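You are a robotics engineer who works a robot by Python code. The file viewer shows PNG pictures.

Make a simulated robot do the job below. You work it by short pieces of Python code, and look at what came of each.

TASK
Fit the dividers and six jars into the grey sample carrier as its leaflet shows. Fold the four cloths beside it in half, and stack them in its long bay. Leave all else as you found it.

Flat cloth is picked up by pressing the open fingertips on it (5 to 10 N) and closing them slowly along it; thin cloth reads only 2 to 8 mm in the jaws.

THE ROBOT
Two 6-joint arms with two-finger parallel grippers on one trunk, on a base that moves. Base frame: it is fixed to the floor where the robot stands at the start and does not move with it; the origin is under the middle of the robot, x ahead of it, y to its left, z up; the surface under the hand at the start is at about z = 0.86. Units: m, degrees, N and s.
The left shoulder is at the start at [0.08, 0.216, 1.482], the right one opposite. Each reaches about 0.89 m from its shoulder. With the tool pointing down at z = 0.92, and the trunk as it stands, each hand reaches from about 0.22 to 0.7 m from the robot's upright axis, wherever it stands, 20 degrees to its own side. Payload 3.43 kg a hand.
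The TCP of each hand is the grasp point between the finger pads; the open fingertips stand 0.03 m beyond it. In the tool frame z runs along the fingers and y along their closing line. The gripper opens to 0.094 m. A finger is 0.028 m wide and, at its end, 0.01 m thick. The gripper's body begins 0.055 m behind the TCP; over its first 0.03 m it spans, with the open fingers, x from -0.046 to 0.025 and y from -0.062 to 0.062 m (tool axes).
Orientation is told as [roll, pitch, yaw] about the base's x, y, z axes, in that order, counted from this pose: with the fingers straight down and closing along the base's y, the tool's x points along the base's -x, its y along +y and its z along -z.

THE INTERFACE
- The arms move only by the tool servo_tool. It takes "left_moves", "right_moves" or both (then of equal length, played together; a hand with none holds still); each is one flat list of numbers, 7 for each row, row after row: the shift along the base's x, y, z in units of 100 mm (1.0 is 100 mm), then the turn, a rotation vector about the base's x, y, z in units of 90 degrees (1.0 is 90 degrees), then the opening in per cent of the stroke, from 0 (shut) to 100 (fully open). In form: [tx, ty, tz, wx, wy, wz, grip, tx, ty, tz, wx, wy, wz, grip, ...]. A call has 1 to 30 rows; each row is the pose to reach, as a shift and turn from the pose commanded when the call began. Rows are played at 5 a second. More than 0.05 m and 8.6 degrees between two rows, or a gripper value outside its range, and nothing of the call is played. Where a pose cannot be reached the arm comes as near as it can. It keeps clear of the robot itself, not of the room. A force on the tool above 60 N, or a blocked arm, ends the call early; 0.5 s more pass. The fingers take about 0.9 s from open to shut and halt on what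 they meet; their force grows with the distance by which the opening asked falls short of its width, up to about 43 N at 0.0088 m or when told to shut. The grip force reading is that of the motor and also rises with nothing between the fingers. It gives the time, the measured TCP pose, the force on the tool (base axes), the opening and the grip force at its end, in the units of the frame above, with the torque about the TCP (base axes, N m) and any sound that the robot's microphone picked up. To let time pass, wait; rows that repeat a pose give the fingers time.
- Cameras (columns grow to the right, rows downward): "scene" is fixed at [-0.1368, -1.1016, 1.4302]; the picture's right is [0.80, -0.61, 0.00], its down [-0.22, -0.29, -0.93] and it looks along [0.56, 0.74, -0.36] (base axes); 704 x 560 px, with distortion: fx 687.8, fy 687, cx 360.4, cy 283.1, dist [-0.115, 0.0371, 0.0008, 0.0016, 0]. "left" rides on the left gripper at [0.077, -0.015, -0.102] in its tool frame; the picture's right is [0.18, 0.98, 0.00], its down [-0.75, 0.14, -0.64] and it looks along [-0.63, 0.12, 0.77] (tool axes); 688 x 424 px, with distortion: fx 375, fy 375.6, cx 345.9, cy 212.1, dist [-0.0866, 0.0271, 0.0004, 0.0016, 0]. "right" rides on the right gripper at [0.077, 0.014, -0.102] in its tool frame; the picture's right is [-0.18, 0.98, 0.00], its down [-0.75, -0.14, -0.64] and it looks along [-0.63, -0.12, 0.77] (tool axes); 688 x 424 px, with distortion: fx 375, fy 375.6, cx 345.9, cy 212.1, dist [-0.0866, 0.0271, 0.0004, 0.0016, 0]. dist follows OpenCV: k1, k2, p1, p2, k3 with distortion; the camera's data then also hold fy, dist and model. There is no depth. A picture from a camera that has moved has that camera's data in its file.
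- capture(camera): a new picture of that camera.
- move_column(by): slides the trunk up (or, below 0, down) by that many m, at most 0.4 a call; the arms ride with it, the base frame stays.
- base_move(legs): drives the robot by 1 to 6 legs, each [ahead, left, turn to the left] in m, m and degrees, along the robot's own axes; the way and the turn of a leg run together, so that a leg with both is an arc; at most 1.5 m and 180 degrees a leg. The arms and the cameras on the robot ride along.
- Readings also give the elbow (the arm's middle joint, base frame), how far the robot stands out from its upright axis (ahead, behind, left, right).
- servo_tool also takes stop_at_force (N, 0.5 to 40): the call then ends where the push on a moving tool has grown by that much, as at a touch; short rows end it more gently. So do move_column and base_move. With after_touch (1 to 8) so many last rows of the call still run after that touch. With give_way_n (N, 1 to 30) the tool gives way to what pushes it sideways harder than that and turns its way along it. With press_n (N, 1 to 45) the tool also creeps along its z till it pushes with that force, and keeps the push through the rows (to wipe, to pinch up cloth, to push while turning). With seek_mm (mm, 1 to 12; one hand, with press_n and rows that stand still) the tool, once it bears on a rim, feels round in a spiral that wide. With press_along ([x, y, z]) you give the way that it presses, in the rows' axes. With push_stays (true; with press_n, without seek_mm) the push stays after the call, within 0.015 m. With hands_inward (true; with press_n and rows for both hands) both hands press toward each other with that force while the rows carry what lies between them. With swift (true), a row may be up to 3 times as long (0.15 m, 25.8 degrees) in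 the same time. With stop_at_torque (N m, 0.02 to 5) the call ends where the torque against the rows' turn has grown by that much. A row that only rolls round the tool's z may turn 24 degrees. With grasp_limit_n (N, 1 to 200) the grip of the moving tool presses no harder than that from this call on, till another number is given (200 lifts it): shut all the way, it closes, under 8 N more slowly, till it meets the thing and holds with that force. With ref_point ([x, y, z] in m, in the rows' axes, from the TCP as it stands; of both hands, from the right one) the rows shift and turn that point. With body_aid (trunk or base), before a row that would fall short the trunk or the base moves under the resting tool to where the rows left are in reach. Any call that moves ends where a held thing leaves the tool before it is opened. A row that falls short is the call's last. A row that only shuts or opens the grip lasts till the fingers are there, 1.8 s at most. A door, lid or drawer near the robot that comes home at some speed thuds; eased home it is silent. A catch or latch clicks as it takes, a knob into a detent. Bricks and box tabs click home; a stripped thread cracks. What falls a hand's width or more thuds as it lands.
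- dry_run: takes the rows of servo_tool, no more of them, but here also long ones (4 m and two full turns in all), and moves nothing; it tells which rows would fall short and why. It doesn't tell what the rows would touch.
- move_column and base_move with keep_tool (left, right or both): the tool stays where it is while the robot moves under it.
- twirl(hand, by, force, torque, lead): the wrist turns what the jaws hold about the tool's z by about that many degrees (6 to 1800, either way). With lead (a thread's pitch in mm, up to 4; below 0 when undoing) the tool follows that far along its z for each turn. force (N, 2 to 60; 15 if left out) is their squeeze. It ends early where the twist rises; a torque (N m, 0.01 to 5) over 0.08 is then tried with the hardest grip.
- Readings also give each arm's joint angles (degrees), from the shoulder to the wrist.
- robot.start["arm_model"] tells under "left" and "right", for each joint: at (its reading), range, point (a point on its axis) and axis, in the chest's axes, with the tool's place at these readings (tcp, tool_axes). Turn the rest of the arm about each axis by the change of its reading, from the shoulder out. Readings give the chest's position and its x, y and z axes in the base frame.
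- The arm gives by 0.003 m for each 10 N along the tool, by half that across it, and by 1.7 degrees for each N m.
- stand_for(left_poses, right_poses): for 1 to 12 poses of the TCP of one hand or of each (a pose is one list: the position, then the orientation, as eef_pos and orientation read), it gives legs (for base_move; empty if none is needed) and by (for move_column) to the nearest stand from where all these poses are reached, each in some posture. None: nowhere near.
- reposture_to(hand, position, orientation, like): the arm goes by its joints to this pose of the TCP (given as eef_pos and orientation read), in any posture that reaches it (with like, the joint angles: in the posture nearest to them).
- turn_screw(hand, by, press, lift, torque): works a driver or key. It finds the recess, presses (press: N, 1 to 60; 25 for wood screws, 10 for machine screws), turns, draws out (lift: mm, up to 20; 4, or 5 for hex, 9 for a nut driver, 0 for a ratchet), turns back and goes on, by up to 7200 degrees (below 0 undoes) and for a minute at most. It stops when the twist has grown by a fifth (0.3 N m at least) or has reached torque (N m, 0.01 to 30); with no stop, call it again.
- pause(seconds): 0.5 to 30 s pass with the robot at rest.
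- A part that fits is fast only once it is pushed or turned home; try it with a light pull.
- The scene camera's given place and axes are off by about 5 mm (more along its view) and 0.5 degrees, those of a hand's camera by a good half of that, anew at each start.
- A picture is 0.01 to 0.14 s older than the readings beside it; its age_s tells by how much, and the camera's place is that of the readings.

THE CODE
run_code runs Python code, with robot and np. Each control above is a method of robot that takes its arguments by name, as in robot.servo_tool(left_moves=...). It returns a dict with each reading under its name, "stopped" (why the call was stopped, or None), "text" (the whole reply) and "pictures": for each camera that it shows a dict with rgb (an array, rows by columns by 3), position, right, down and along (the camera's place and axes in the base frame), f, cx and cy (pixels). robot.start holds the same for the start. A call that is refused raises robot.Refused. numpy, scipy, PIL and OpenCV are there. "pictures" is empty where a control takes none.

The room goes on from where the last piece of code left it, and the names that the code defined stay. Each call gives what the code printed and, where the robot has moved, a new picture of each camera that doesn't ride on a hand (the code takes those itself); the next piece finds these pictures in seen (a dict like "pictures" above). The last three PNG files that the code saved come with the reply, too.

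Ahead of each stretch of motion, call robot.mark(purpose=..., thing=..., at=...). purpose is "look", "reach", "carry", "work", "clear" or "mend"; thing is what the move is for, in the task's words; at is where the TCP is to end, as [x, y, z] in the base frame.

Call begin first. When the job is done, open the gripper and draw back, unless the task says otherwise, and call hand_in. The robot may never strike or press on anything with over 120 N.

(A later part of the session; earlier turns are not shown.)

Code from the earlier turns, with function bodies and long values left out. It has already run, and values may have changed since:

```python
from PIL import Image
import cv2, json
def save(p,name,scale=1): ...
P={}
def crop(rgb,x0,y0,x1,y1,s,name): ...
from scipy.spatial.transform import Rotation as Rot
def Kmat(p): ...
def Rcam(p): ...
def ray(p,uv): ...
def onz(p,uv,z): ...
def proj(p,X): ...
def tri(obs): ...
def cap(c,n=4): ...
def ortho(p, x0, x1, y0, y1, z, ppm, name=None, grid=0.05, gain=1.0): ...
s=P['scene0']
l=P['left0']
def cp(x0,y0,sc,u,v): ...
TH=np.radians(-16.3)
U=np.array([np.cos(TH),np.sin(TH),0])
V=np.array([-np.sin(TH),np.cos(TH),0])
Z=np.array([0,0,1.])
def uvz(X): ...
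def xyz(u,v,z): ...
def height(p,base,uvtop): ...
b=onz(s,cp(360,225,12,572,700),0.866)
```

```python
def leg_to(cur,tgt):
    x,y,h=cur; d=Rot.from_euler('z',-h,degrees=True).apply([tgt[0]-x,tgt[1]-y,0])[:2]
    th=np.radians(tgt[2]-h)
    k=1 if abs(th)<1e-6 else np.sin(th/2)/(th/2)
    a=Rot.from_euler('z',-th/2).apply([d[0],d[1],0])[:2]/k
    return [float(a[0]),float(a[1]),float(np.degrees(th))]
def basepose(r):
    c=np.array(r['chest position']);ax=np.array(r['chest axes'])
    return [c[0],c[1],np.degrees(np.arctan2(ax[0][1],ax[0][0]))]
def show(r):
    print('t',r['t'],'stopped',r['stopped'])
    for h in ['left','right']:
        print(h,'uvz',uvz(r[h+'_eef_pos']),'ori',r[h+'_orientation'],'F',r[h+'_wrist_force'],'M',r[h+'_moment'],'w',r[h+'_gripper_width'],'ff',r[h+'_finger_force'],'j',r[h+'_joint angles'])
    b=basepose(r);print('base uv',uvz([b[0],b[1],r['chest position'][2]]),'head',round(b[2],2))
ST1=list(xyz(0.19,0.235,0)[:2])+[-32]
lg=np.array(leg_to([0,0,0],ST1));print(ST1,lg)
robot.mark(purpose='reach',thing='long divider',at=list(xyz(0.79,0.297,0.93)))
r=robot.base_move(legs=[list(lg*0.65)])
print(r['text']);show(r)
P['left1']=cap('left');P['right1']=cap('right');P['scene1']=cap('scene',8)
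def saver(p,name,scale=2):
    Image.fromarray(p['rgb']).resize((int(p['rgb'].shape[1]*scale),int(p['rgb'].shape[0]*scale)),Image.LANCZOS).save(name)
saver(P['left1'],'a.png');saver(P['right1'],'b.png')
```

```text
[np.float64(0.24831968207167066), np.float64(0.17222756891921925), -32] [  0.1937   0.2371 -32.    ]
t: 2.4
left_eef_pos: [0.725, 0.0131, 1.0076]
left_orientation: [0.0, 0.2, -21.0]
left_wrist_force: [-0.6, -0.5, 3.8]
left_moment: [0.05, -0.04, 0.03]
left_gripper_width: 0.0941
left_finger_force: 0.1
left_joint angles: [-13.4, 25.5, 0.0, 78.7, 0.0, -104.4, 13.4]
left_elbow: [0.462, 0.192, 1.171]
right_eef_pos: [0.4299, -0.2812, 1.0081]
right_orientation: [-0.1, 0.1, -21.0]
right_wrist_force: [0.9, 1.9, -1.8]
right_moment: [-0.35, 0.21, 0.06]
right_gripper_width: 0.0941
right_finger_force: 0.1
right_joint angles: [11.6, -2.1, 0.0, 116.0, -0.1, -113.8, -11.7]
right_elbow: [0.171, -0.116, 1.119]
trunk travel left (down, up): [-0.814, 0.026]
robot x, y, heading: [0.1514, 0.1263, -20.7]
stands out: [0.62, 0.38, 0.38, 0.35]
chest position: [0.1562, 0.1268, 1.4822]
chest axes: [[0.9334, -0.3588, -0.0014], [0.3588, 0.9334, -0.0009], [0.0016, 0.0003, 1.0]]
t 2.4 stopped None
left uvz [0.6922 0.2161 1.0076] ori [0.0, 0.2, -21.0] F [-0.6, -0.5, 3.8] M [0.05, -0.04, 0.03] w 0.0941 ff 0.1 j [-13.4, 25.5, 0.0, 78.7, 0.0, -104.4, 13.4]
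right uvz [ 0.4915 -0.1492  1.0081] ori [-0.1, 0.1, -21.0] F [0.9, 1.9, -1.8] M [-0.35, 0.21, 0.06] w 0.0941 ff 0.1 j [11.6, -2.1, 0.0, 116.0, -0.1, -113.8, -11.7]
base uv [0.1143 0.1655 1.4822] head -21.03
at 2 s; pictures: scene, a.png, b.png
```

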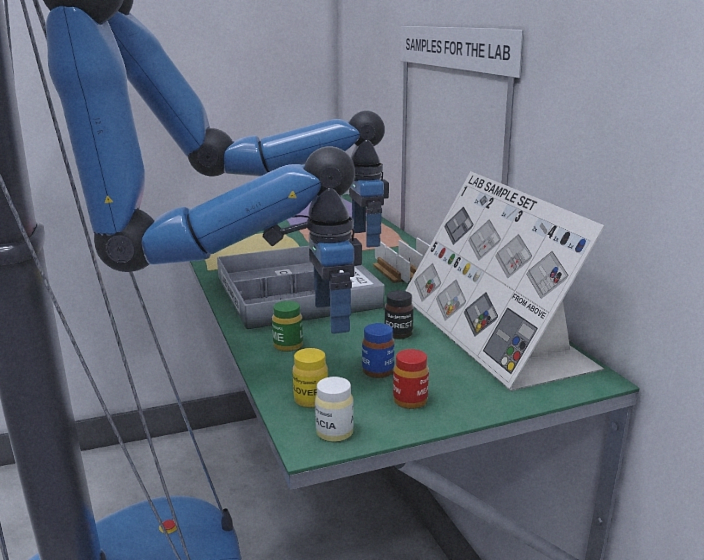

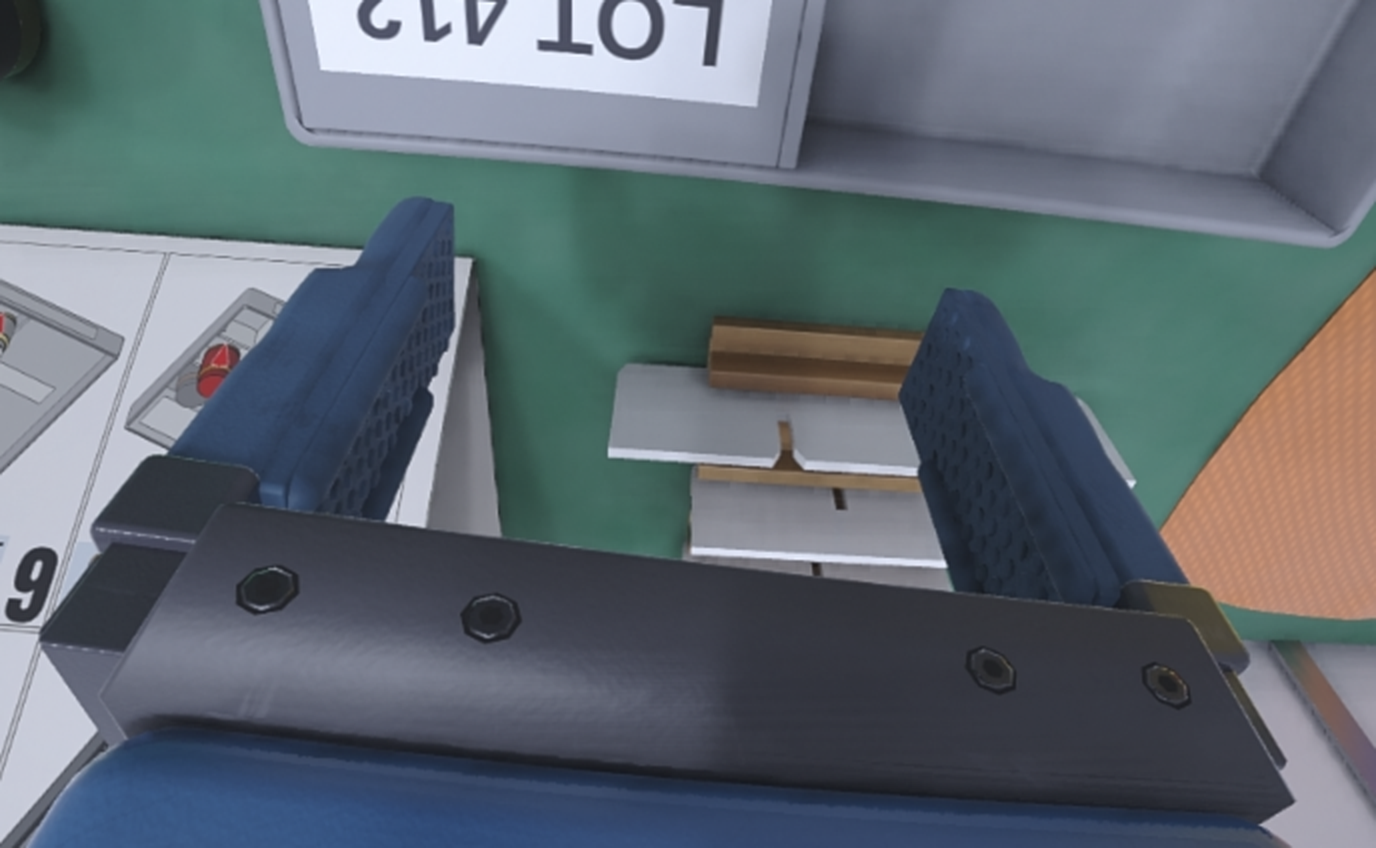

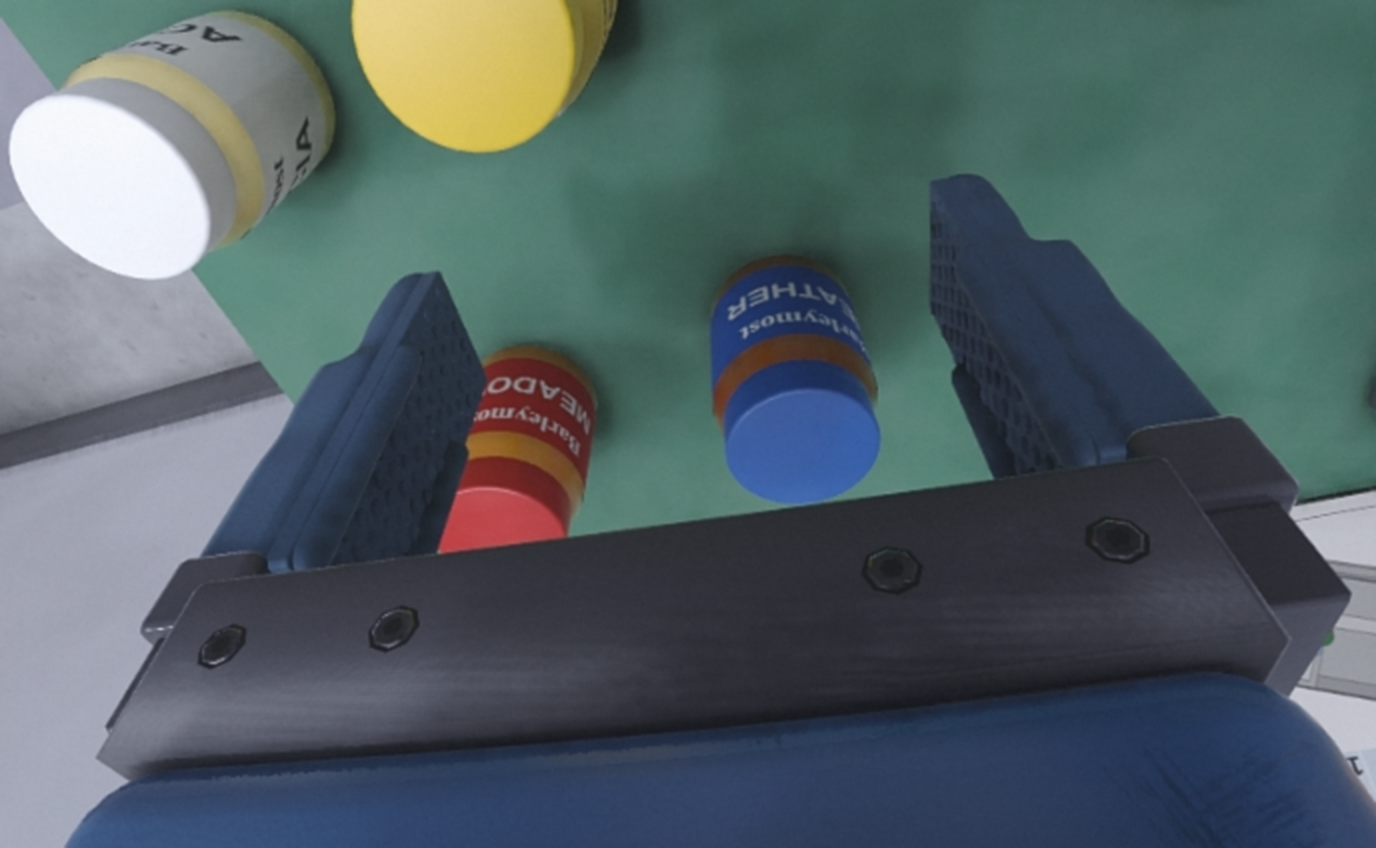

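```python
def in_robot(p,b):
    Rb=Rot.from_euler('z',-b[2],degrees=True); q=dict(p)
    q['position']=Rb.apply(np.array(p['position'])-[b[0],b[1],0])
    for k in ['right','down','along']: q[k]=Rb.apply(p[k])
    return q
s1=P['scene1'];a0=in_robot(s,[0,0,0]);a1=in_robot(s1,basepose(r))
A,e=tri([(a0,(162,549)),(a1,(225,510))]);print('anchor',A,e)
# stay planes
def plane(p,u1,u2):
    n=np.cross(ray(p,u1)[0],ray(p,u2)[0]);n/=np.linalg.norm(n);return n,n@p['position']
for l0,l1 in [(((162,549),(0,140)),((225,510),(131,275))),(((154,560),(0,160)),((188,560),(96,262))),(((120,560),(0,340)),((180,560),(0,178)))]:
    n0,d0=plane(a0,*l0);n1,d1=plane(a1,*l1)
    for z in [0.35,0.82,1.2]:
        print(z,np.linalg.solve(np.array([n0,n1,[0,0,1]]),[d0,d1,z]))
l1=P['left1']
crop(l1['rgb'],290,140,590,310,5,'a.png')
crop(s1['rgb'],205,225,450,345,6,'b.png')
print(l1['position'],l1['right'],l1['down'],l1['along'])
```

```text
anchor [0.2221 0.1044 0.3287] [array([0. , 0.6]), array([ 0.1, -0.6])]
0.35 [0.2177 0.0966 0.35  ]
0.82 [0.1216 0.0212 0.82  ]
1.2 [ 0.0439 -0.0397  1.2   ]
0.35 [ 0.1512 -0.2374  0.35  ]
0.82 [ 0.0804 -0.1742  0.82  ]
1.2 [ 0.0232 -0.1231  1.2   ]
0.35 [ 0.1256 -0.1274  0.35  ]
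0.82 [ 0.0148 -0.1404  0.82  ]
1.2 [-0.0748 -0.1509  1.2   ]
[0.6484 0.0268 1.1112] [0.1797 0.9837 0.0009] [ 0.7562 -0.1387  0.6395] [ 0.6292 -0.1142 -0.7688]
at 2 s; pictures: a.png, b.png
```

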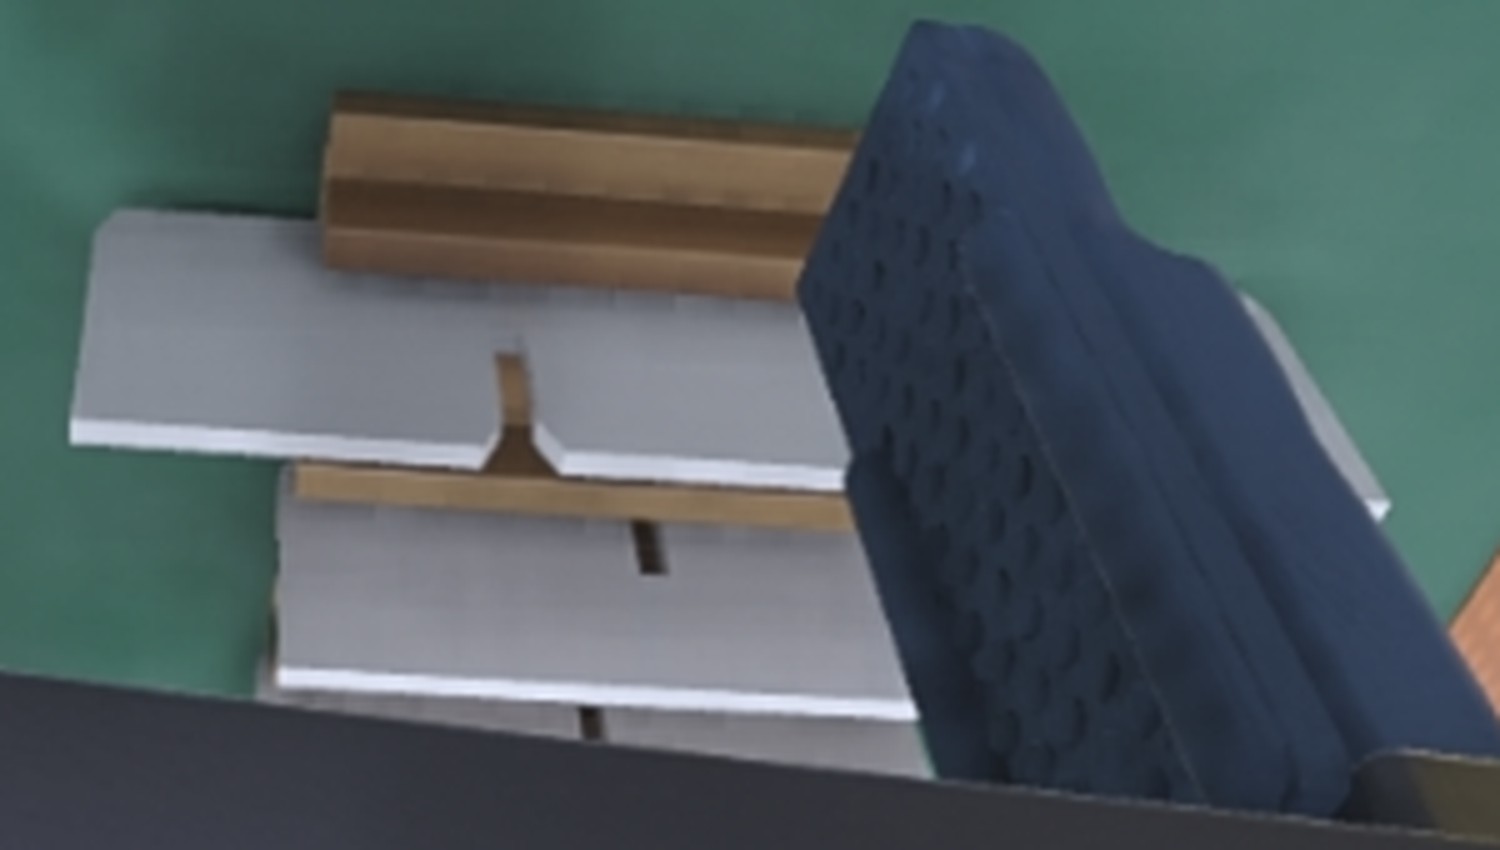

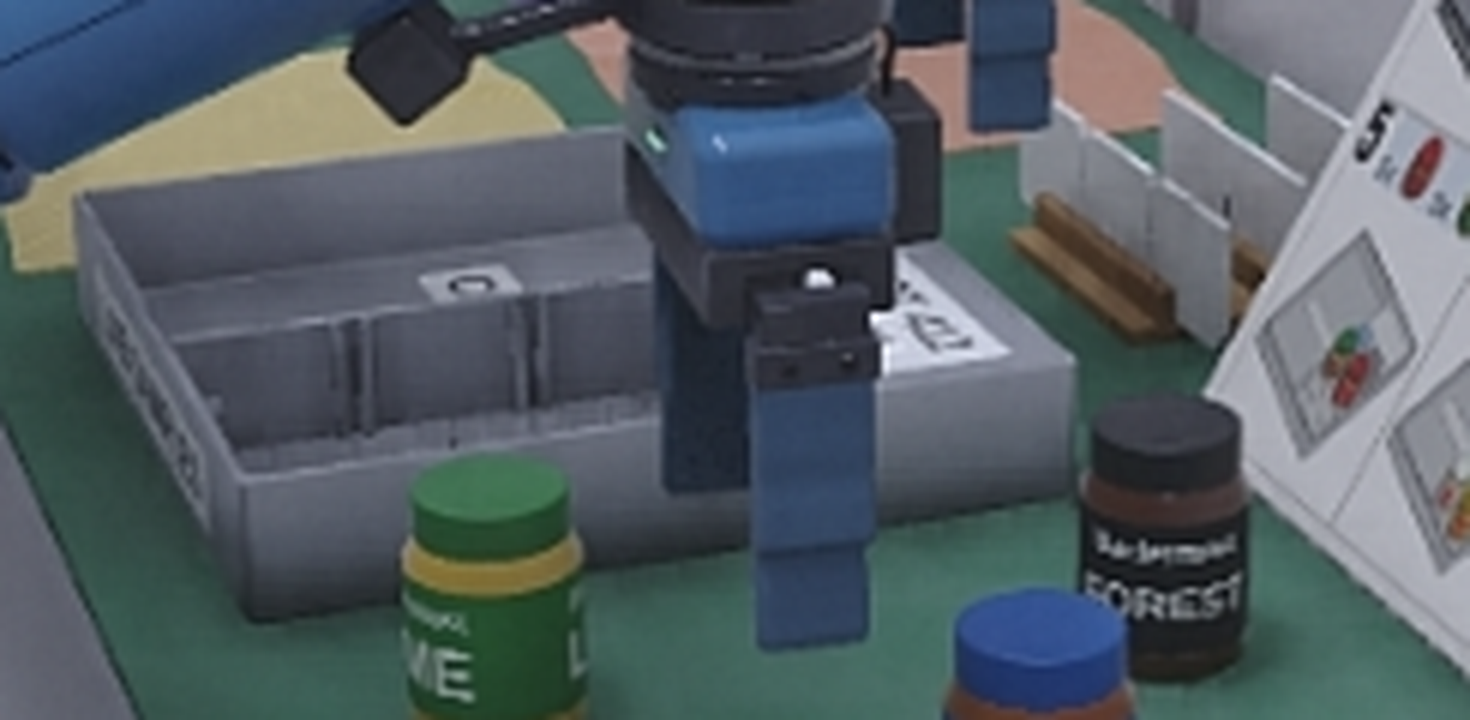

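```python
ST1=list(xyz(0.18,0.24,0)[:2])+[-32]
lg=leg_to(basepose(r),ST1);print(lg)
r=robot.base_move(legs=[lg])
show(r)
P['left2']=cap('left');P['right2']=cap('right');P['scene2']=cap('scene',8)
saver(P['left2'],'a.png');saver(P['right2'],'b.png')
```

```text
[0.051502812091454984, 0.08505038276867934, -10.973184471842988]
t 4.1 stopped None
left uvz [0.7582 0.1842 1.0073] ori [-0.1, 0.2, -31.6] F [0.0, -0.7, 2.1] M [0.14, -0.01, 0.02] w 0.0941 ff 0.1 j [-13.4, 25.5, 0.0, 78.7, 0.0, -104.4, 13.4]
right uvz [ 0.4934 -0.1378  1.0082] ori [-0.2, 0.1, -31.7] F [0.2, 0.9, -1.5] M [-0.21, 0.03, 0.08] w 0.0941 ff 0.2 j [11.6, -2.1, 0.0, 116.0, -0.1, -113.8, -11.7]
base uv [0.1811 0.2418 1.4822] head -31.67
at 4 s; pictures: scene, a.png, b.png
```

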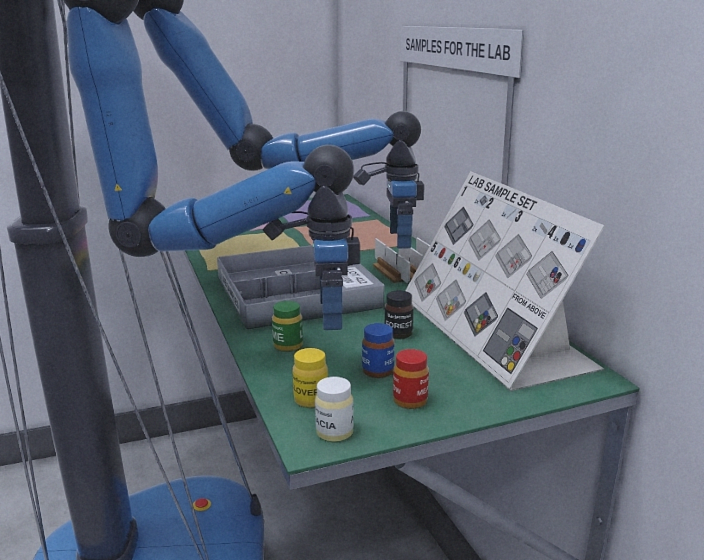

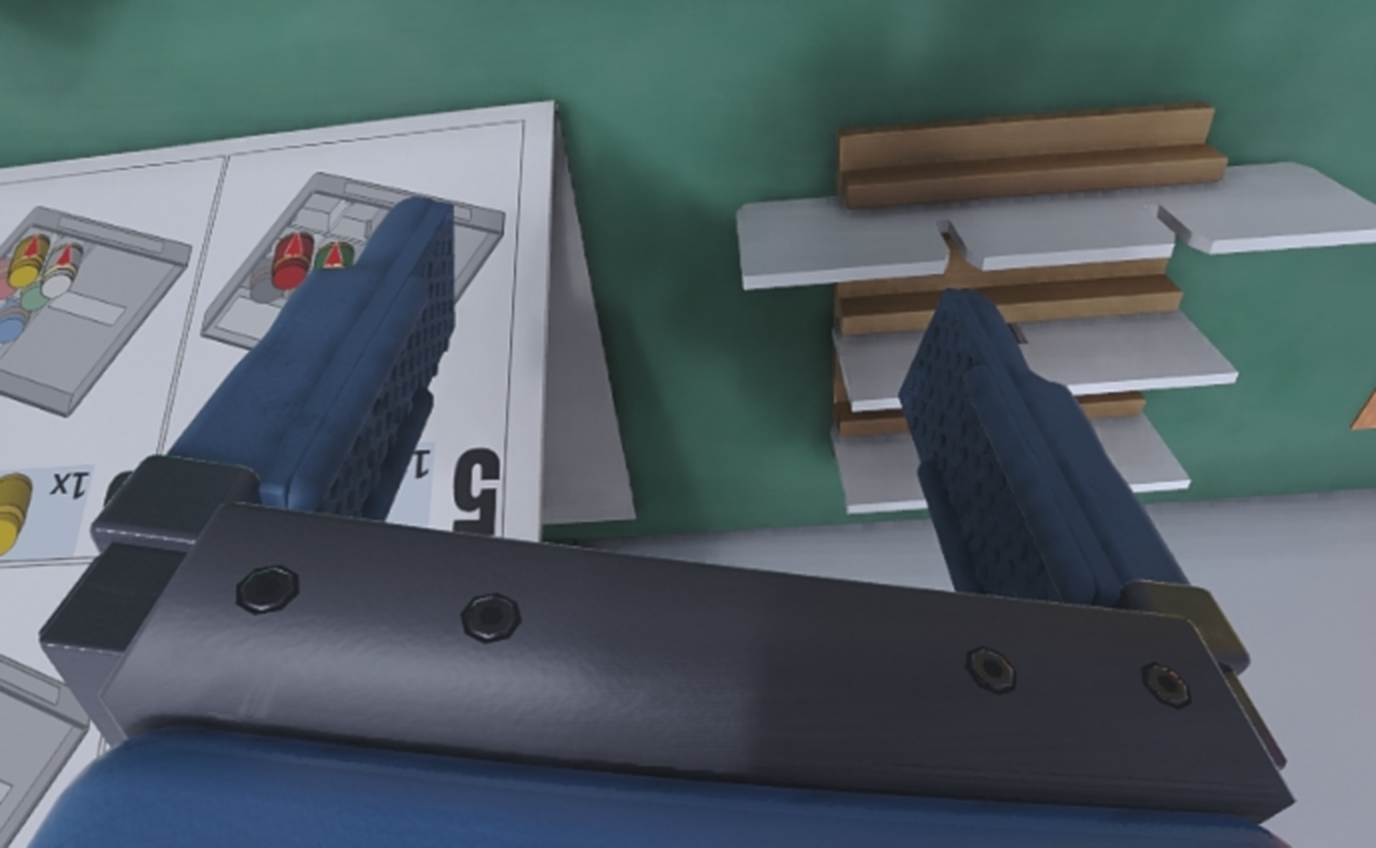

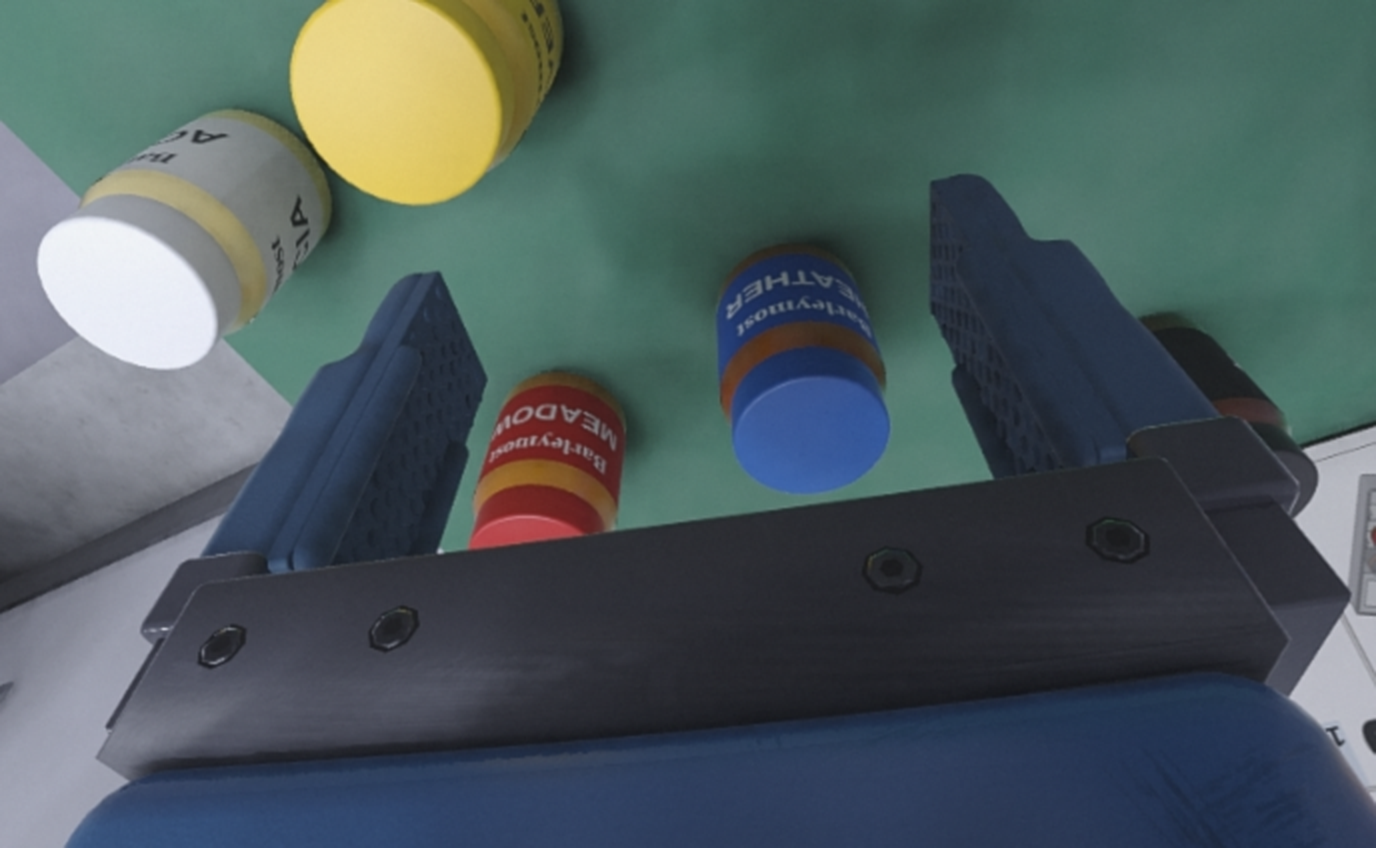

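```python
l2=P['left2']
crop(l2['rgb'],360,40,688,270,4.5,'a.png')
```

```text
at 4 s; pictures: a.png
```

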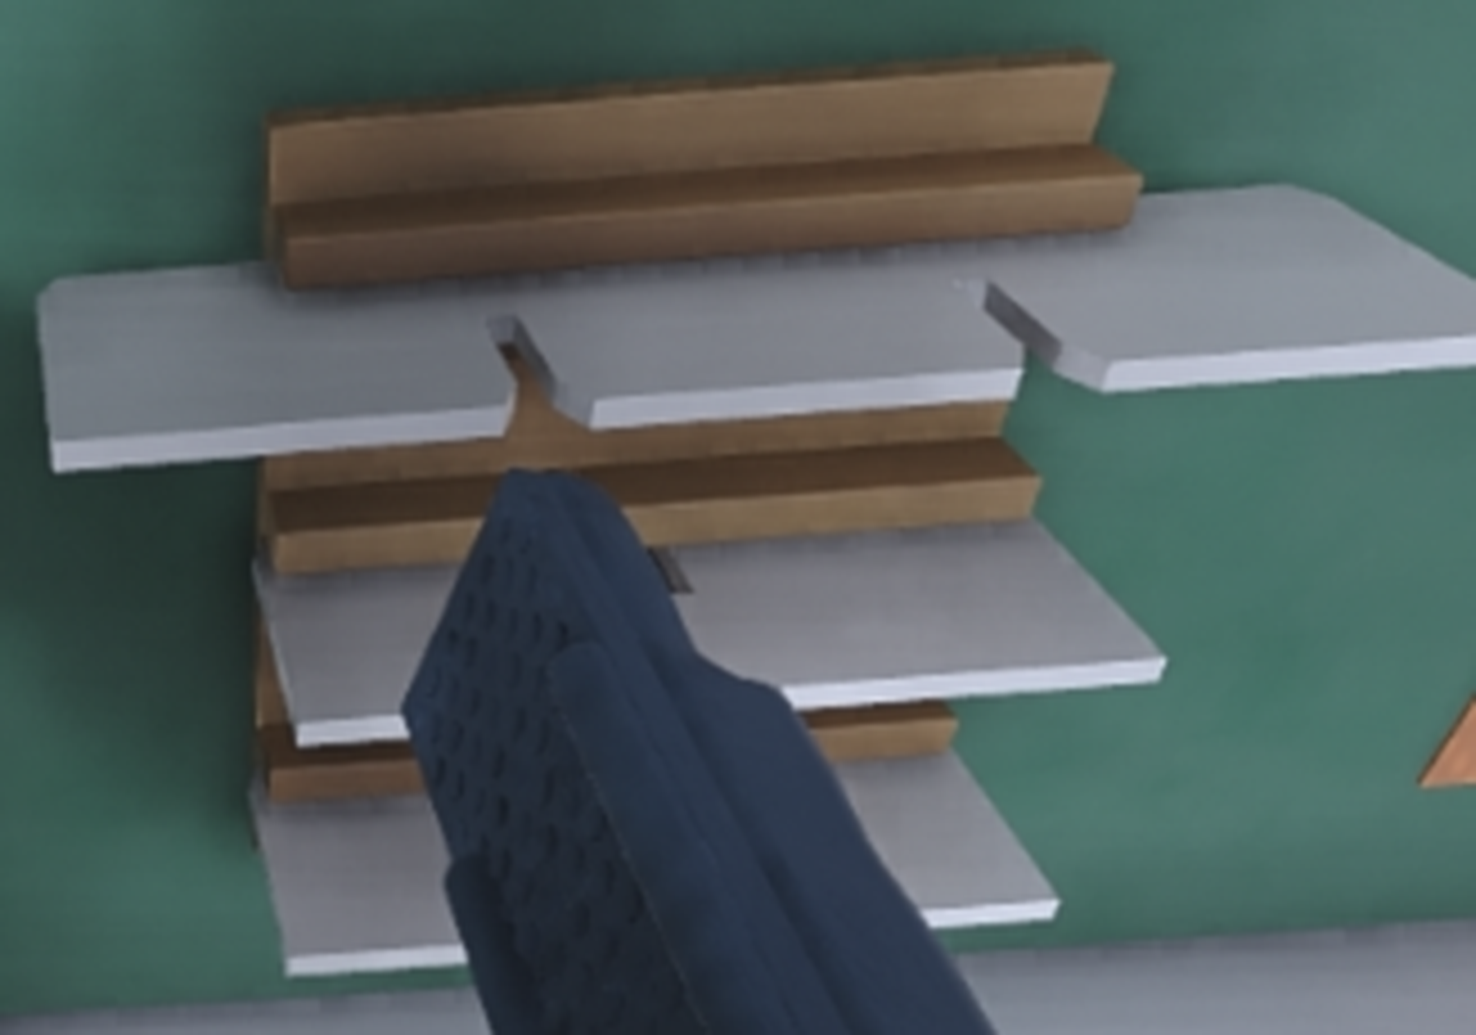

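```python
c1=lambda u,v:cp(290,140,5,u,v); c2=lambda u,v:cp(360,40,4.5,u,v)
OBS={}
OBS['L_r_back']=[('left1',c1(70,441)),('left2',c2(54,471))]
OBS['L_r_front']=[('left1',c1(71,418)),('left2',c2(51,441))]
OBS['L_n1_r_back']=[('left1',c1(482,469)),('left2',c2(504,434))]
OBS['L_n1_l_back']=[('left1',c1(562,474)),('left2',c2(590,427))]
OBS['S1_r_back']=[('left1',c1(277,685)),('left2',c2(298,745))]
OBS['rack_r_top']=[('left1',c1(332,111)),('left2',c2(270,128))]
OBS['rail_r_top']=[('left1',c1(325,229)),('left2',c2(287,238))]
OBS['leaf_bl']=[('left1',np.array([473,258])/2-.25),('left2',np.array([554,100])/2-.25)]
for k,o in OBS.items():
    X,e=tri([(P[n],q) for n,q in o]);print(k,uvz(X),e)
for zz in [0.914,0.917]:
  print(zz)
  for nm,p,q in [('L r back',l2,c2(54,471)),('L r front',l2,c2(51,441)),('n1r',l2,c2(504,434)),('n1l',l2,c2(590,427)),('n2r',l2,c2(1018,398)),('n2l',l2,c2(1104,391)),('L l front',l1,c1(1390,503)),('L r front',l1,c1(71,418)),('S1 r back',l2,c2(298,745)),('S1 l back',l2,c2(1160,680)),('S1 l front',l2,c2(1166,659)),('S2 r back',l2,c2(286,975)),('S2 l back',l2,c2(1054,918)),('S2 l front',l2,c2(1059,901))]:
    print(nm,uvz(onz(p,q,zz)))
```

```text
L_r_back [0.7888 0.1966 0.921 ] [array([-0.5, -0.2]), array([0.6, 0.1])]
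L_r_front [0.7845 0.1965 0.9212] [array([-0.6, -0.2]), array([0.8, 0.2])]
L_n1_r_back [0.7873 0.2534 0.9219] [array([-0.4, -0.2]), array([0.6, 0.2])]
L_n1_l_back [0.7874 0.2645 0.9216] [array([-0.6, -0.4]), array([0.8, 0.3])]
S1_r_back [0.8367 0.2301 0.9207] [array([-0.3, -0.2]), array([0.4, 0.1])]
rack_r_top [0.7648 0.231  0.8696] [array([-0.3, -0.1]), array([0.3, 0.1])]
rail_r_top [0.7739 0.2308 0.8874] [array([-0.1, -0.1]), array([0.2, 0.1])]
leaf_bl [0.7461 0.1419 0.8689] [array([-0.8, -0.2]), array([0.9, 0.1])]
0.914
L r back [0.7927 0.1965 0.914 ]
L r front [0.7882 0.1963 0.914 ]
n1r [0.7916 0.2556 0.914 ]
n1l [0.7914 0.2669 0.914 ]
n2r [0.7908 0.3238 0.914 ]
n2l [0.7904 0.3352 0.914 ]
L l front [0.788  0.3932 0.914 ]
L r front [0.7911 0.1965 0.914 ]
S1 r back [0.8421 0.2312 0.914 ]
S1 l back [0.8398 0.3612 0.914 ]
S1 l front [0.8359 0.3607 0.914 ]
S2 r back [0.892  0.2319 0.914 ]
S2 l back [0.8899 0.3621 0.914 ]
S2 l front [0.8859 0.3615 0.914 ]
0.917
L r back [0.791  0.1964 0.917 ]
L r front [0.7866 0.1962 0.917 ]
n1r [0.7899 0.2547 0.917 ]
n1l [0.7897 0.2658 0.917 ]
n2r [0.7891 0.3217 0.917 ]
n2l [0.7887 0.333  0.917 ]
L l front [0.7854 0.3904 0.917 ]
L r front [0.7884 0.1967 0.917 ]
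S1 r back [0.8396 0.2306 0.917 ]
S1 l back [0.8374 0.3586 0.917 ]
S1 l front [0.8335 0.3581 0.917 ]
S2 r back [0.8887 0.2313 0.917 ]
S2 l back [0.8867 0.3595 0.917 ]
S2 l front [0.8828 0.3589 0.917 ]
at 4 s; pictures: none, as the robot has not moved
```

```python
for q in [(620,541),(900,524),(1370,490)]:
    print('wall',uvz(onz(l2,np.array(q)/2,0.862)))
from scipy.interpolate import PchipInterpolator
R0=np.diag([-1.,1,-1])
def Rw(ori): return Rot.from_euler('xyz',ori,degrees=True)
def Rtool(ori): return Rw(ori).as_matrix()@R0
YT=np.degrees(TH)
def ori_t(yaw,lean=0.,side=0.):
    # yaw in table frame; lean: fingers tip toward the hand's front (+) ; side: about the hand's front axis
    return (Rot.from_euler('z',yaw+YT,degrees=True)*Rot.from_euler('y',-lean,degrees=True)*Rot.from_euler('x',side,degrees=True))
LAST=r
GRIP={'left':100.,'right':100.}
def pct(w): return float(np.clip(w/0.0941*100,0,100))
def cur(h): return np.array(LAST[h+'_eef_pos'],float),Rw(LAST[h+'_orientation'])
def curve(h,wps,start=None,N=400):
    # wps: list of (uvz, Rotation or None, grip% or None)
    p0,r0=start if start else cur(h)
    ps=[np.zeros(3)];rv=[np.zeros(3)];gs=[GRIP[h]]
    for w in wps:
        ps.append(xyz(*w[0])-p0)
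        rv.append(rv[-1] if len(w)<2 or w[1] is None else (w[1]*r0.inv()).as_rotvec())
        gs.append(gs[-1] if len(w)<3 or w[2] is None else w[2])
    D=np.c_[ps,rv,gs]
    return D
def rows_from(Ds,vmax=0.04,wmax=8.0,n=None,ease=True):
    # Ds: list of arrays (same number of knots), common timing
    seg=np.max([np.maximum.reduce([np.linalg.norm(np.diff(D[:,:3],axis=0),axis=1)/vmax,np.degrees(np.linalg.norm(np.diff(D[:,3:6],axis=0),axis=1))/wmax,np.full(len(D)-1,0.3)]) for D in Ds],0)
    T=np.r_[0,np.cumsum(seg)];tt=np.linspace(0,T[-1],600)
    C=[PchipInterpolator(T,D,axis=0)(tt) if len(T)>2 else np.array([np.interp(tt,T,D[:,i]) for i in range(7)]).T for D in Ds]
    ds=np.max([np.maximum(np.linalg.norm(np.diff(c[:,:3],axis=0),axis=1)/vmax,np.degrees((Rot.from_rotvec(c[1:,3:6])*Rot.from_rotvec(c[:-1,3:6]).inv()).magnitude())/wmax) for c in C],0)+1e-6
    S=np.r_[0,np.cumsum(ds)]
    if ease:
        m=n or max(2,int(np.ceil(S[-1]+1.0)))
        w=np.ones(m); 
        if m>=3: w[0]=0.6;w[-1]=0.4
    else:
        m=n or max(1,int(np.ceil(S[-1])));w=np.ones(m)
    sq=np.cumsum(w)/w.sum()*S[-1]
    out=[]
    for c in C:
        rr=np.array([np.interp(sq,S,c[:,i]) for i in range(7)]).T
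        rr[:,:3]*=10;rr[:,3:6]/=(np.pi/2);rr[:,6]=np.clip(rr[:,6],0,100);out.append(rr)
    return out
def flat(a): return [float(x) for x in np.ravel(a)]
def go(left=None,right=None,dry=False,vmax=0.04,wmax=8.0,n=None,ease=True,hold=0,quiet=False,**kw):
    global LAST
    hs=[h for h,w in (('left',left),('right',right)) if w is not None]
    Ds=[curve(h,{'left':left,'right':right}[h]) for h in hs]
    R=rows_from(Ds,vmax,wmax,n,ease)
    if hold: R=[np.vstack([x]+[x[-1:]]*hold) for x in R]
    args={h+'_moves':flat(x) for h,x in zip(hs,R)}
    if dry:
        d=robot.dry_run(**args);print(len(R[0]),'rows;',d['text']);return d
    res=robot.servo_tool(**args,**kw);LAST=res
    for h,x in zip(hs,R): GRIP[h]=float(x[-1,6])
    if not quiet: brief(res,hs)
    return res
def brief(res,hs=('left','right')):
    print('t',res['t'],'stopped:',res['stopped'],'chest z',res['chest position'][2])
    for h in hs:
        o=res[h+'_orientation']
        print(' ',h,uvz(res[h+'_eef_pos']),'ori',o[:2],'yawT %.1f'%(o[2]-YT),'F',np.round(uvz(res[h+'_wrist_force']),1),'M',np.round(uvz(res[h+'_moment']),2),'w',res[h+'_gripper_width'],'ff',res[h+'_finger_force'])
    keys=('t:','left_','right_','trunk travel','robot x','stands out','chest ')
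    ex=[x for x in res['text'].split('\n') if not x.startswith(keys)]
    if ex: print('  >>',' | '.join(ex))
def raw(left=None,right=None,quiet=False,**kw):
    # rows given as [du,dv,dz (m), grip] relative to commanded pose
    global LAST
    args={};hs=[]
    for h,R in (('left',left),('right',right)):
        if R is None: continue
        hs.append(h)
        args[h+'_moves']=flat([list(xyz(*x[:3])*10)+[0,0,0,x[3]] for x in R]);GRIP[h]=float(R[-1][3])
    res=robot.servo_tool(**args,**kw);LAST=res
    if not quiet: brief(res,hs)
    return res
go(left=[((0.785,0.30,0.995),ori_t(-89.2),pct(0.036))],dry=True)
go(left=[((0.885,0.325,0.995),ori_t(-89.2),pct(0.036)),((0.885,0.325,0.925),)],dry=True)
go(left=[((0.6,0.2,0.99),ori_t(-89.2),pct(0.036)),((0.468,0.21,0.99),),((0.468,0.21,0.925),)],dry=True)
```

```text
wall [0.9591 0.1316 0.862 ]
wall [0.9582 0.2696 0.862 ]
wall [0.9557 0.5029 0.862 ]
11 rows; every row is in reach
13 rows; every row is in reach
16 rows; every row is in reach
at 4 s; pictures: scene
```

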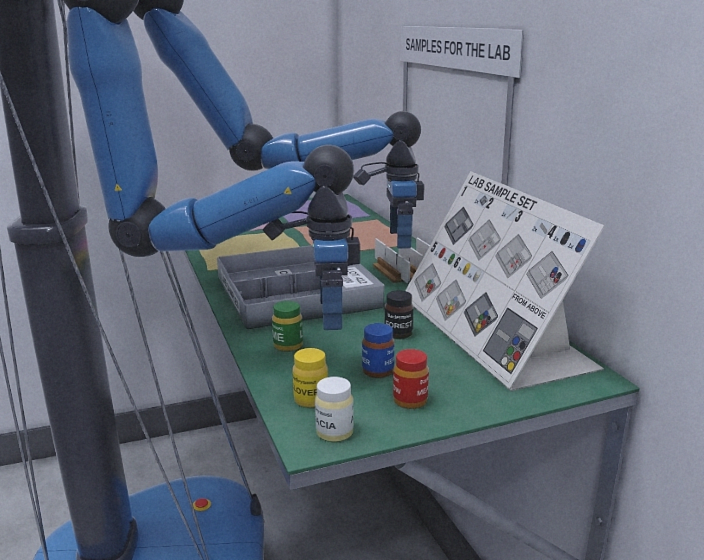

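```python
robot.mark(purpose='reach',thing='long divider',at=list(xyz(0.785,0.292,0.925)))
r=go(left=[((0.785,0.294,0.995),ori_t(-89.0),pct(0.04))])
P['left3']=cap('left');l3=P['left3'];saver(l3,'a.png')
print(l3['position'],uvz(l3['position']))
```

```text
t 7.1 stopped: None chest z 1.4822
  left [0.7833 0.2921 0.9961] ori [0.1, -0.3] yawT -89.3 F [-1.   1.   1.6] M [-0.11 -0.23  0.01] w 0.0393 ff 0.1
  >> left joints allow a turn about the tool's z of: [90.0, -240.0]
[0.841 0.139 1.099] [0.7682 0.3695 1.099 ]
at 7 s; pictures: scene, a.png
```

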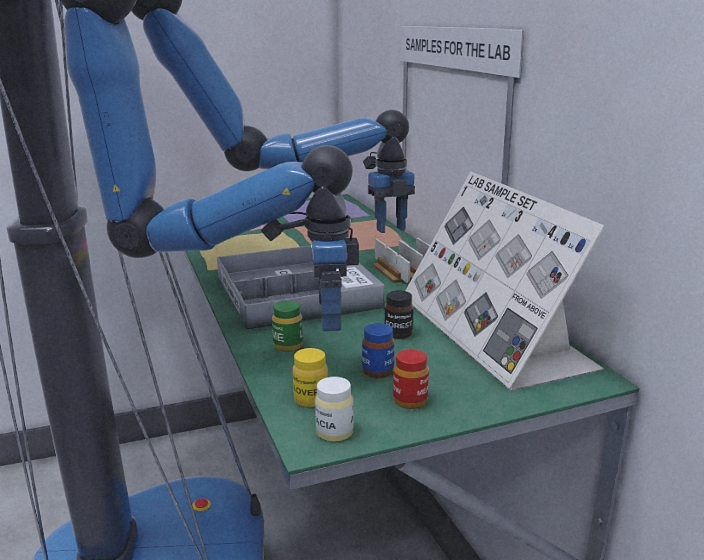

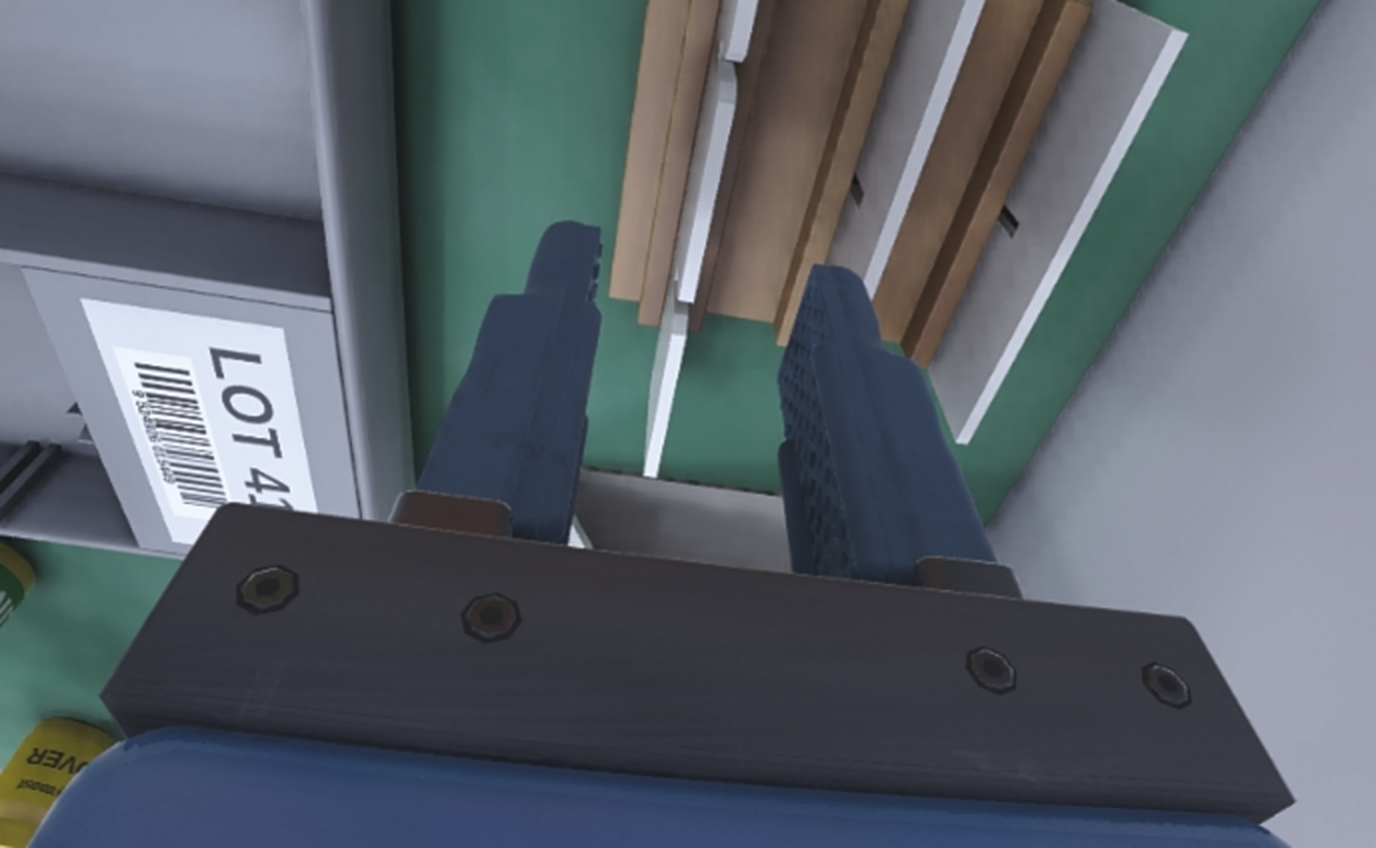

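```python
crop(l3['rgb'],290,0,620,250,4.5,'a.png')
crop(l3['rgb'],0,110,220,300,6,'b.png')
crop(l1['rgb'],130,0,430,140,5,'c.png')
```

```text
at 7 s; pictures: a.png, b.png, c.png
```

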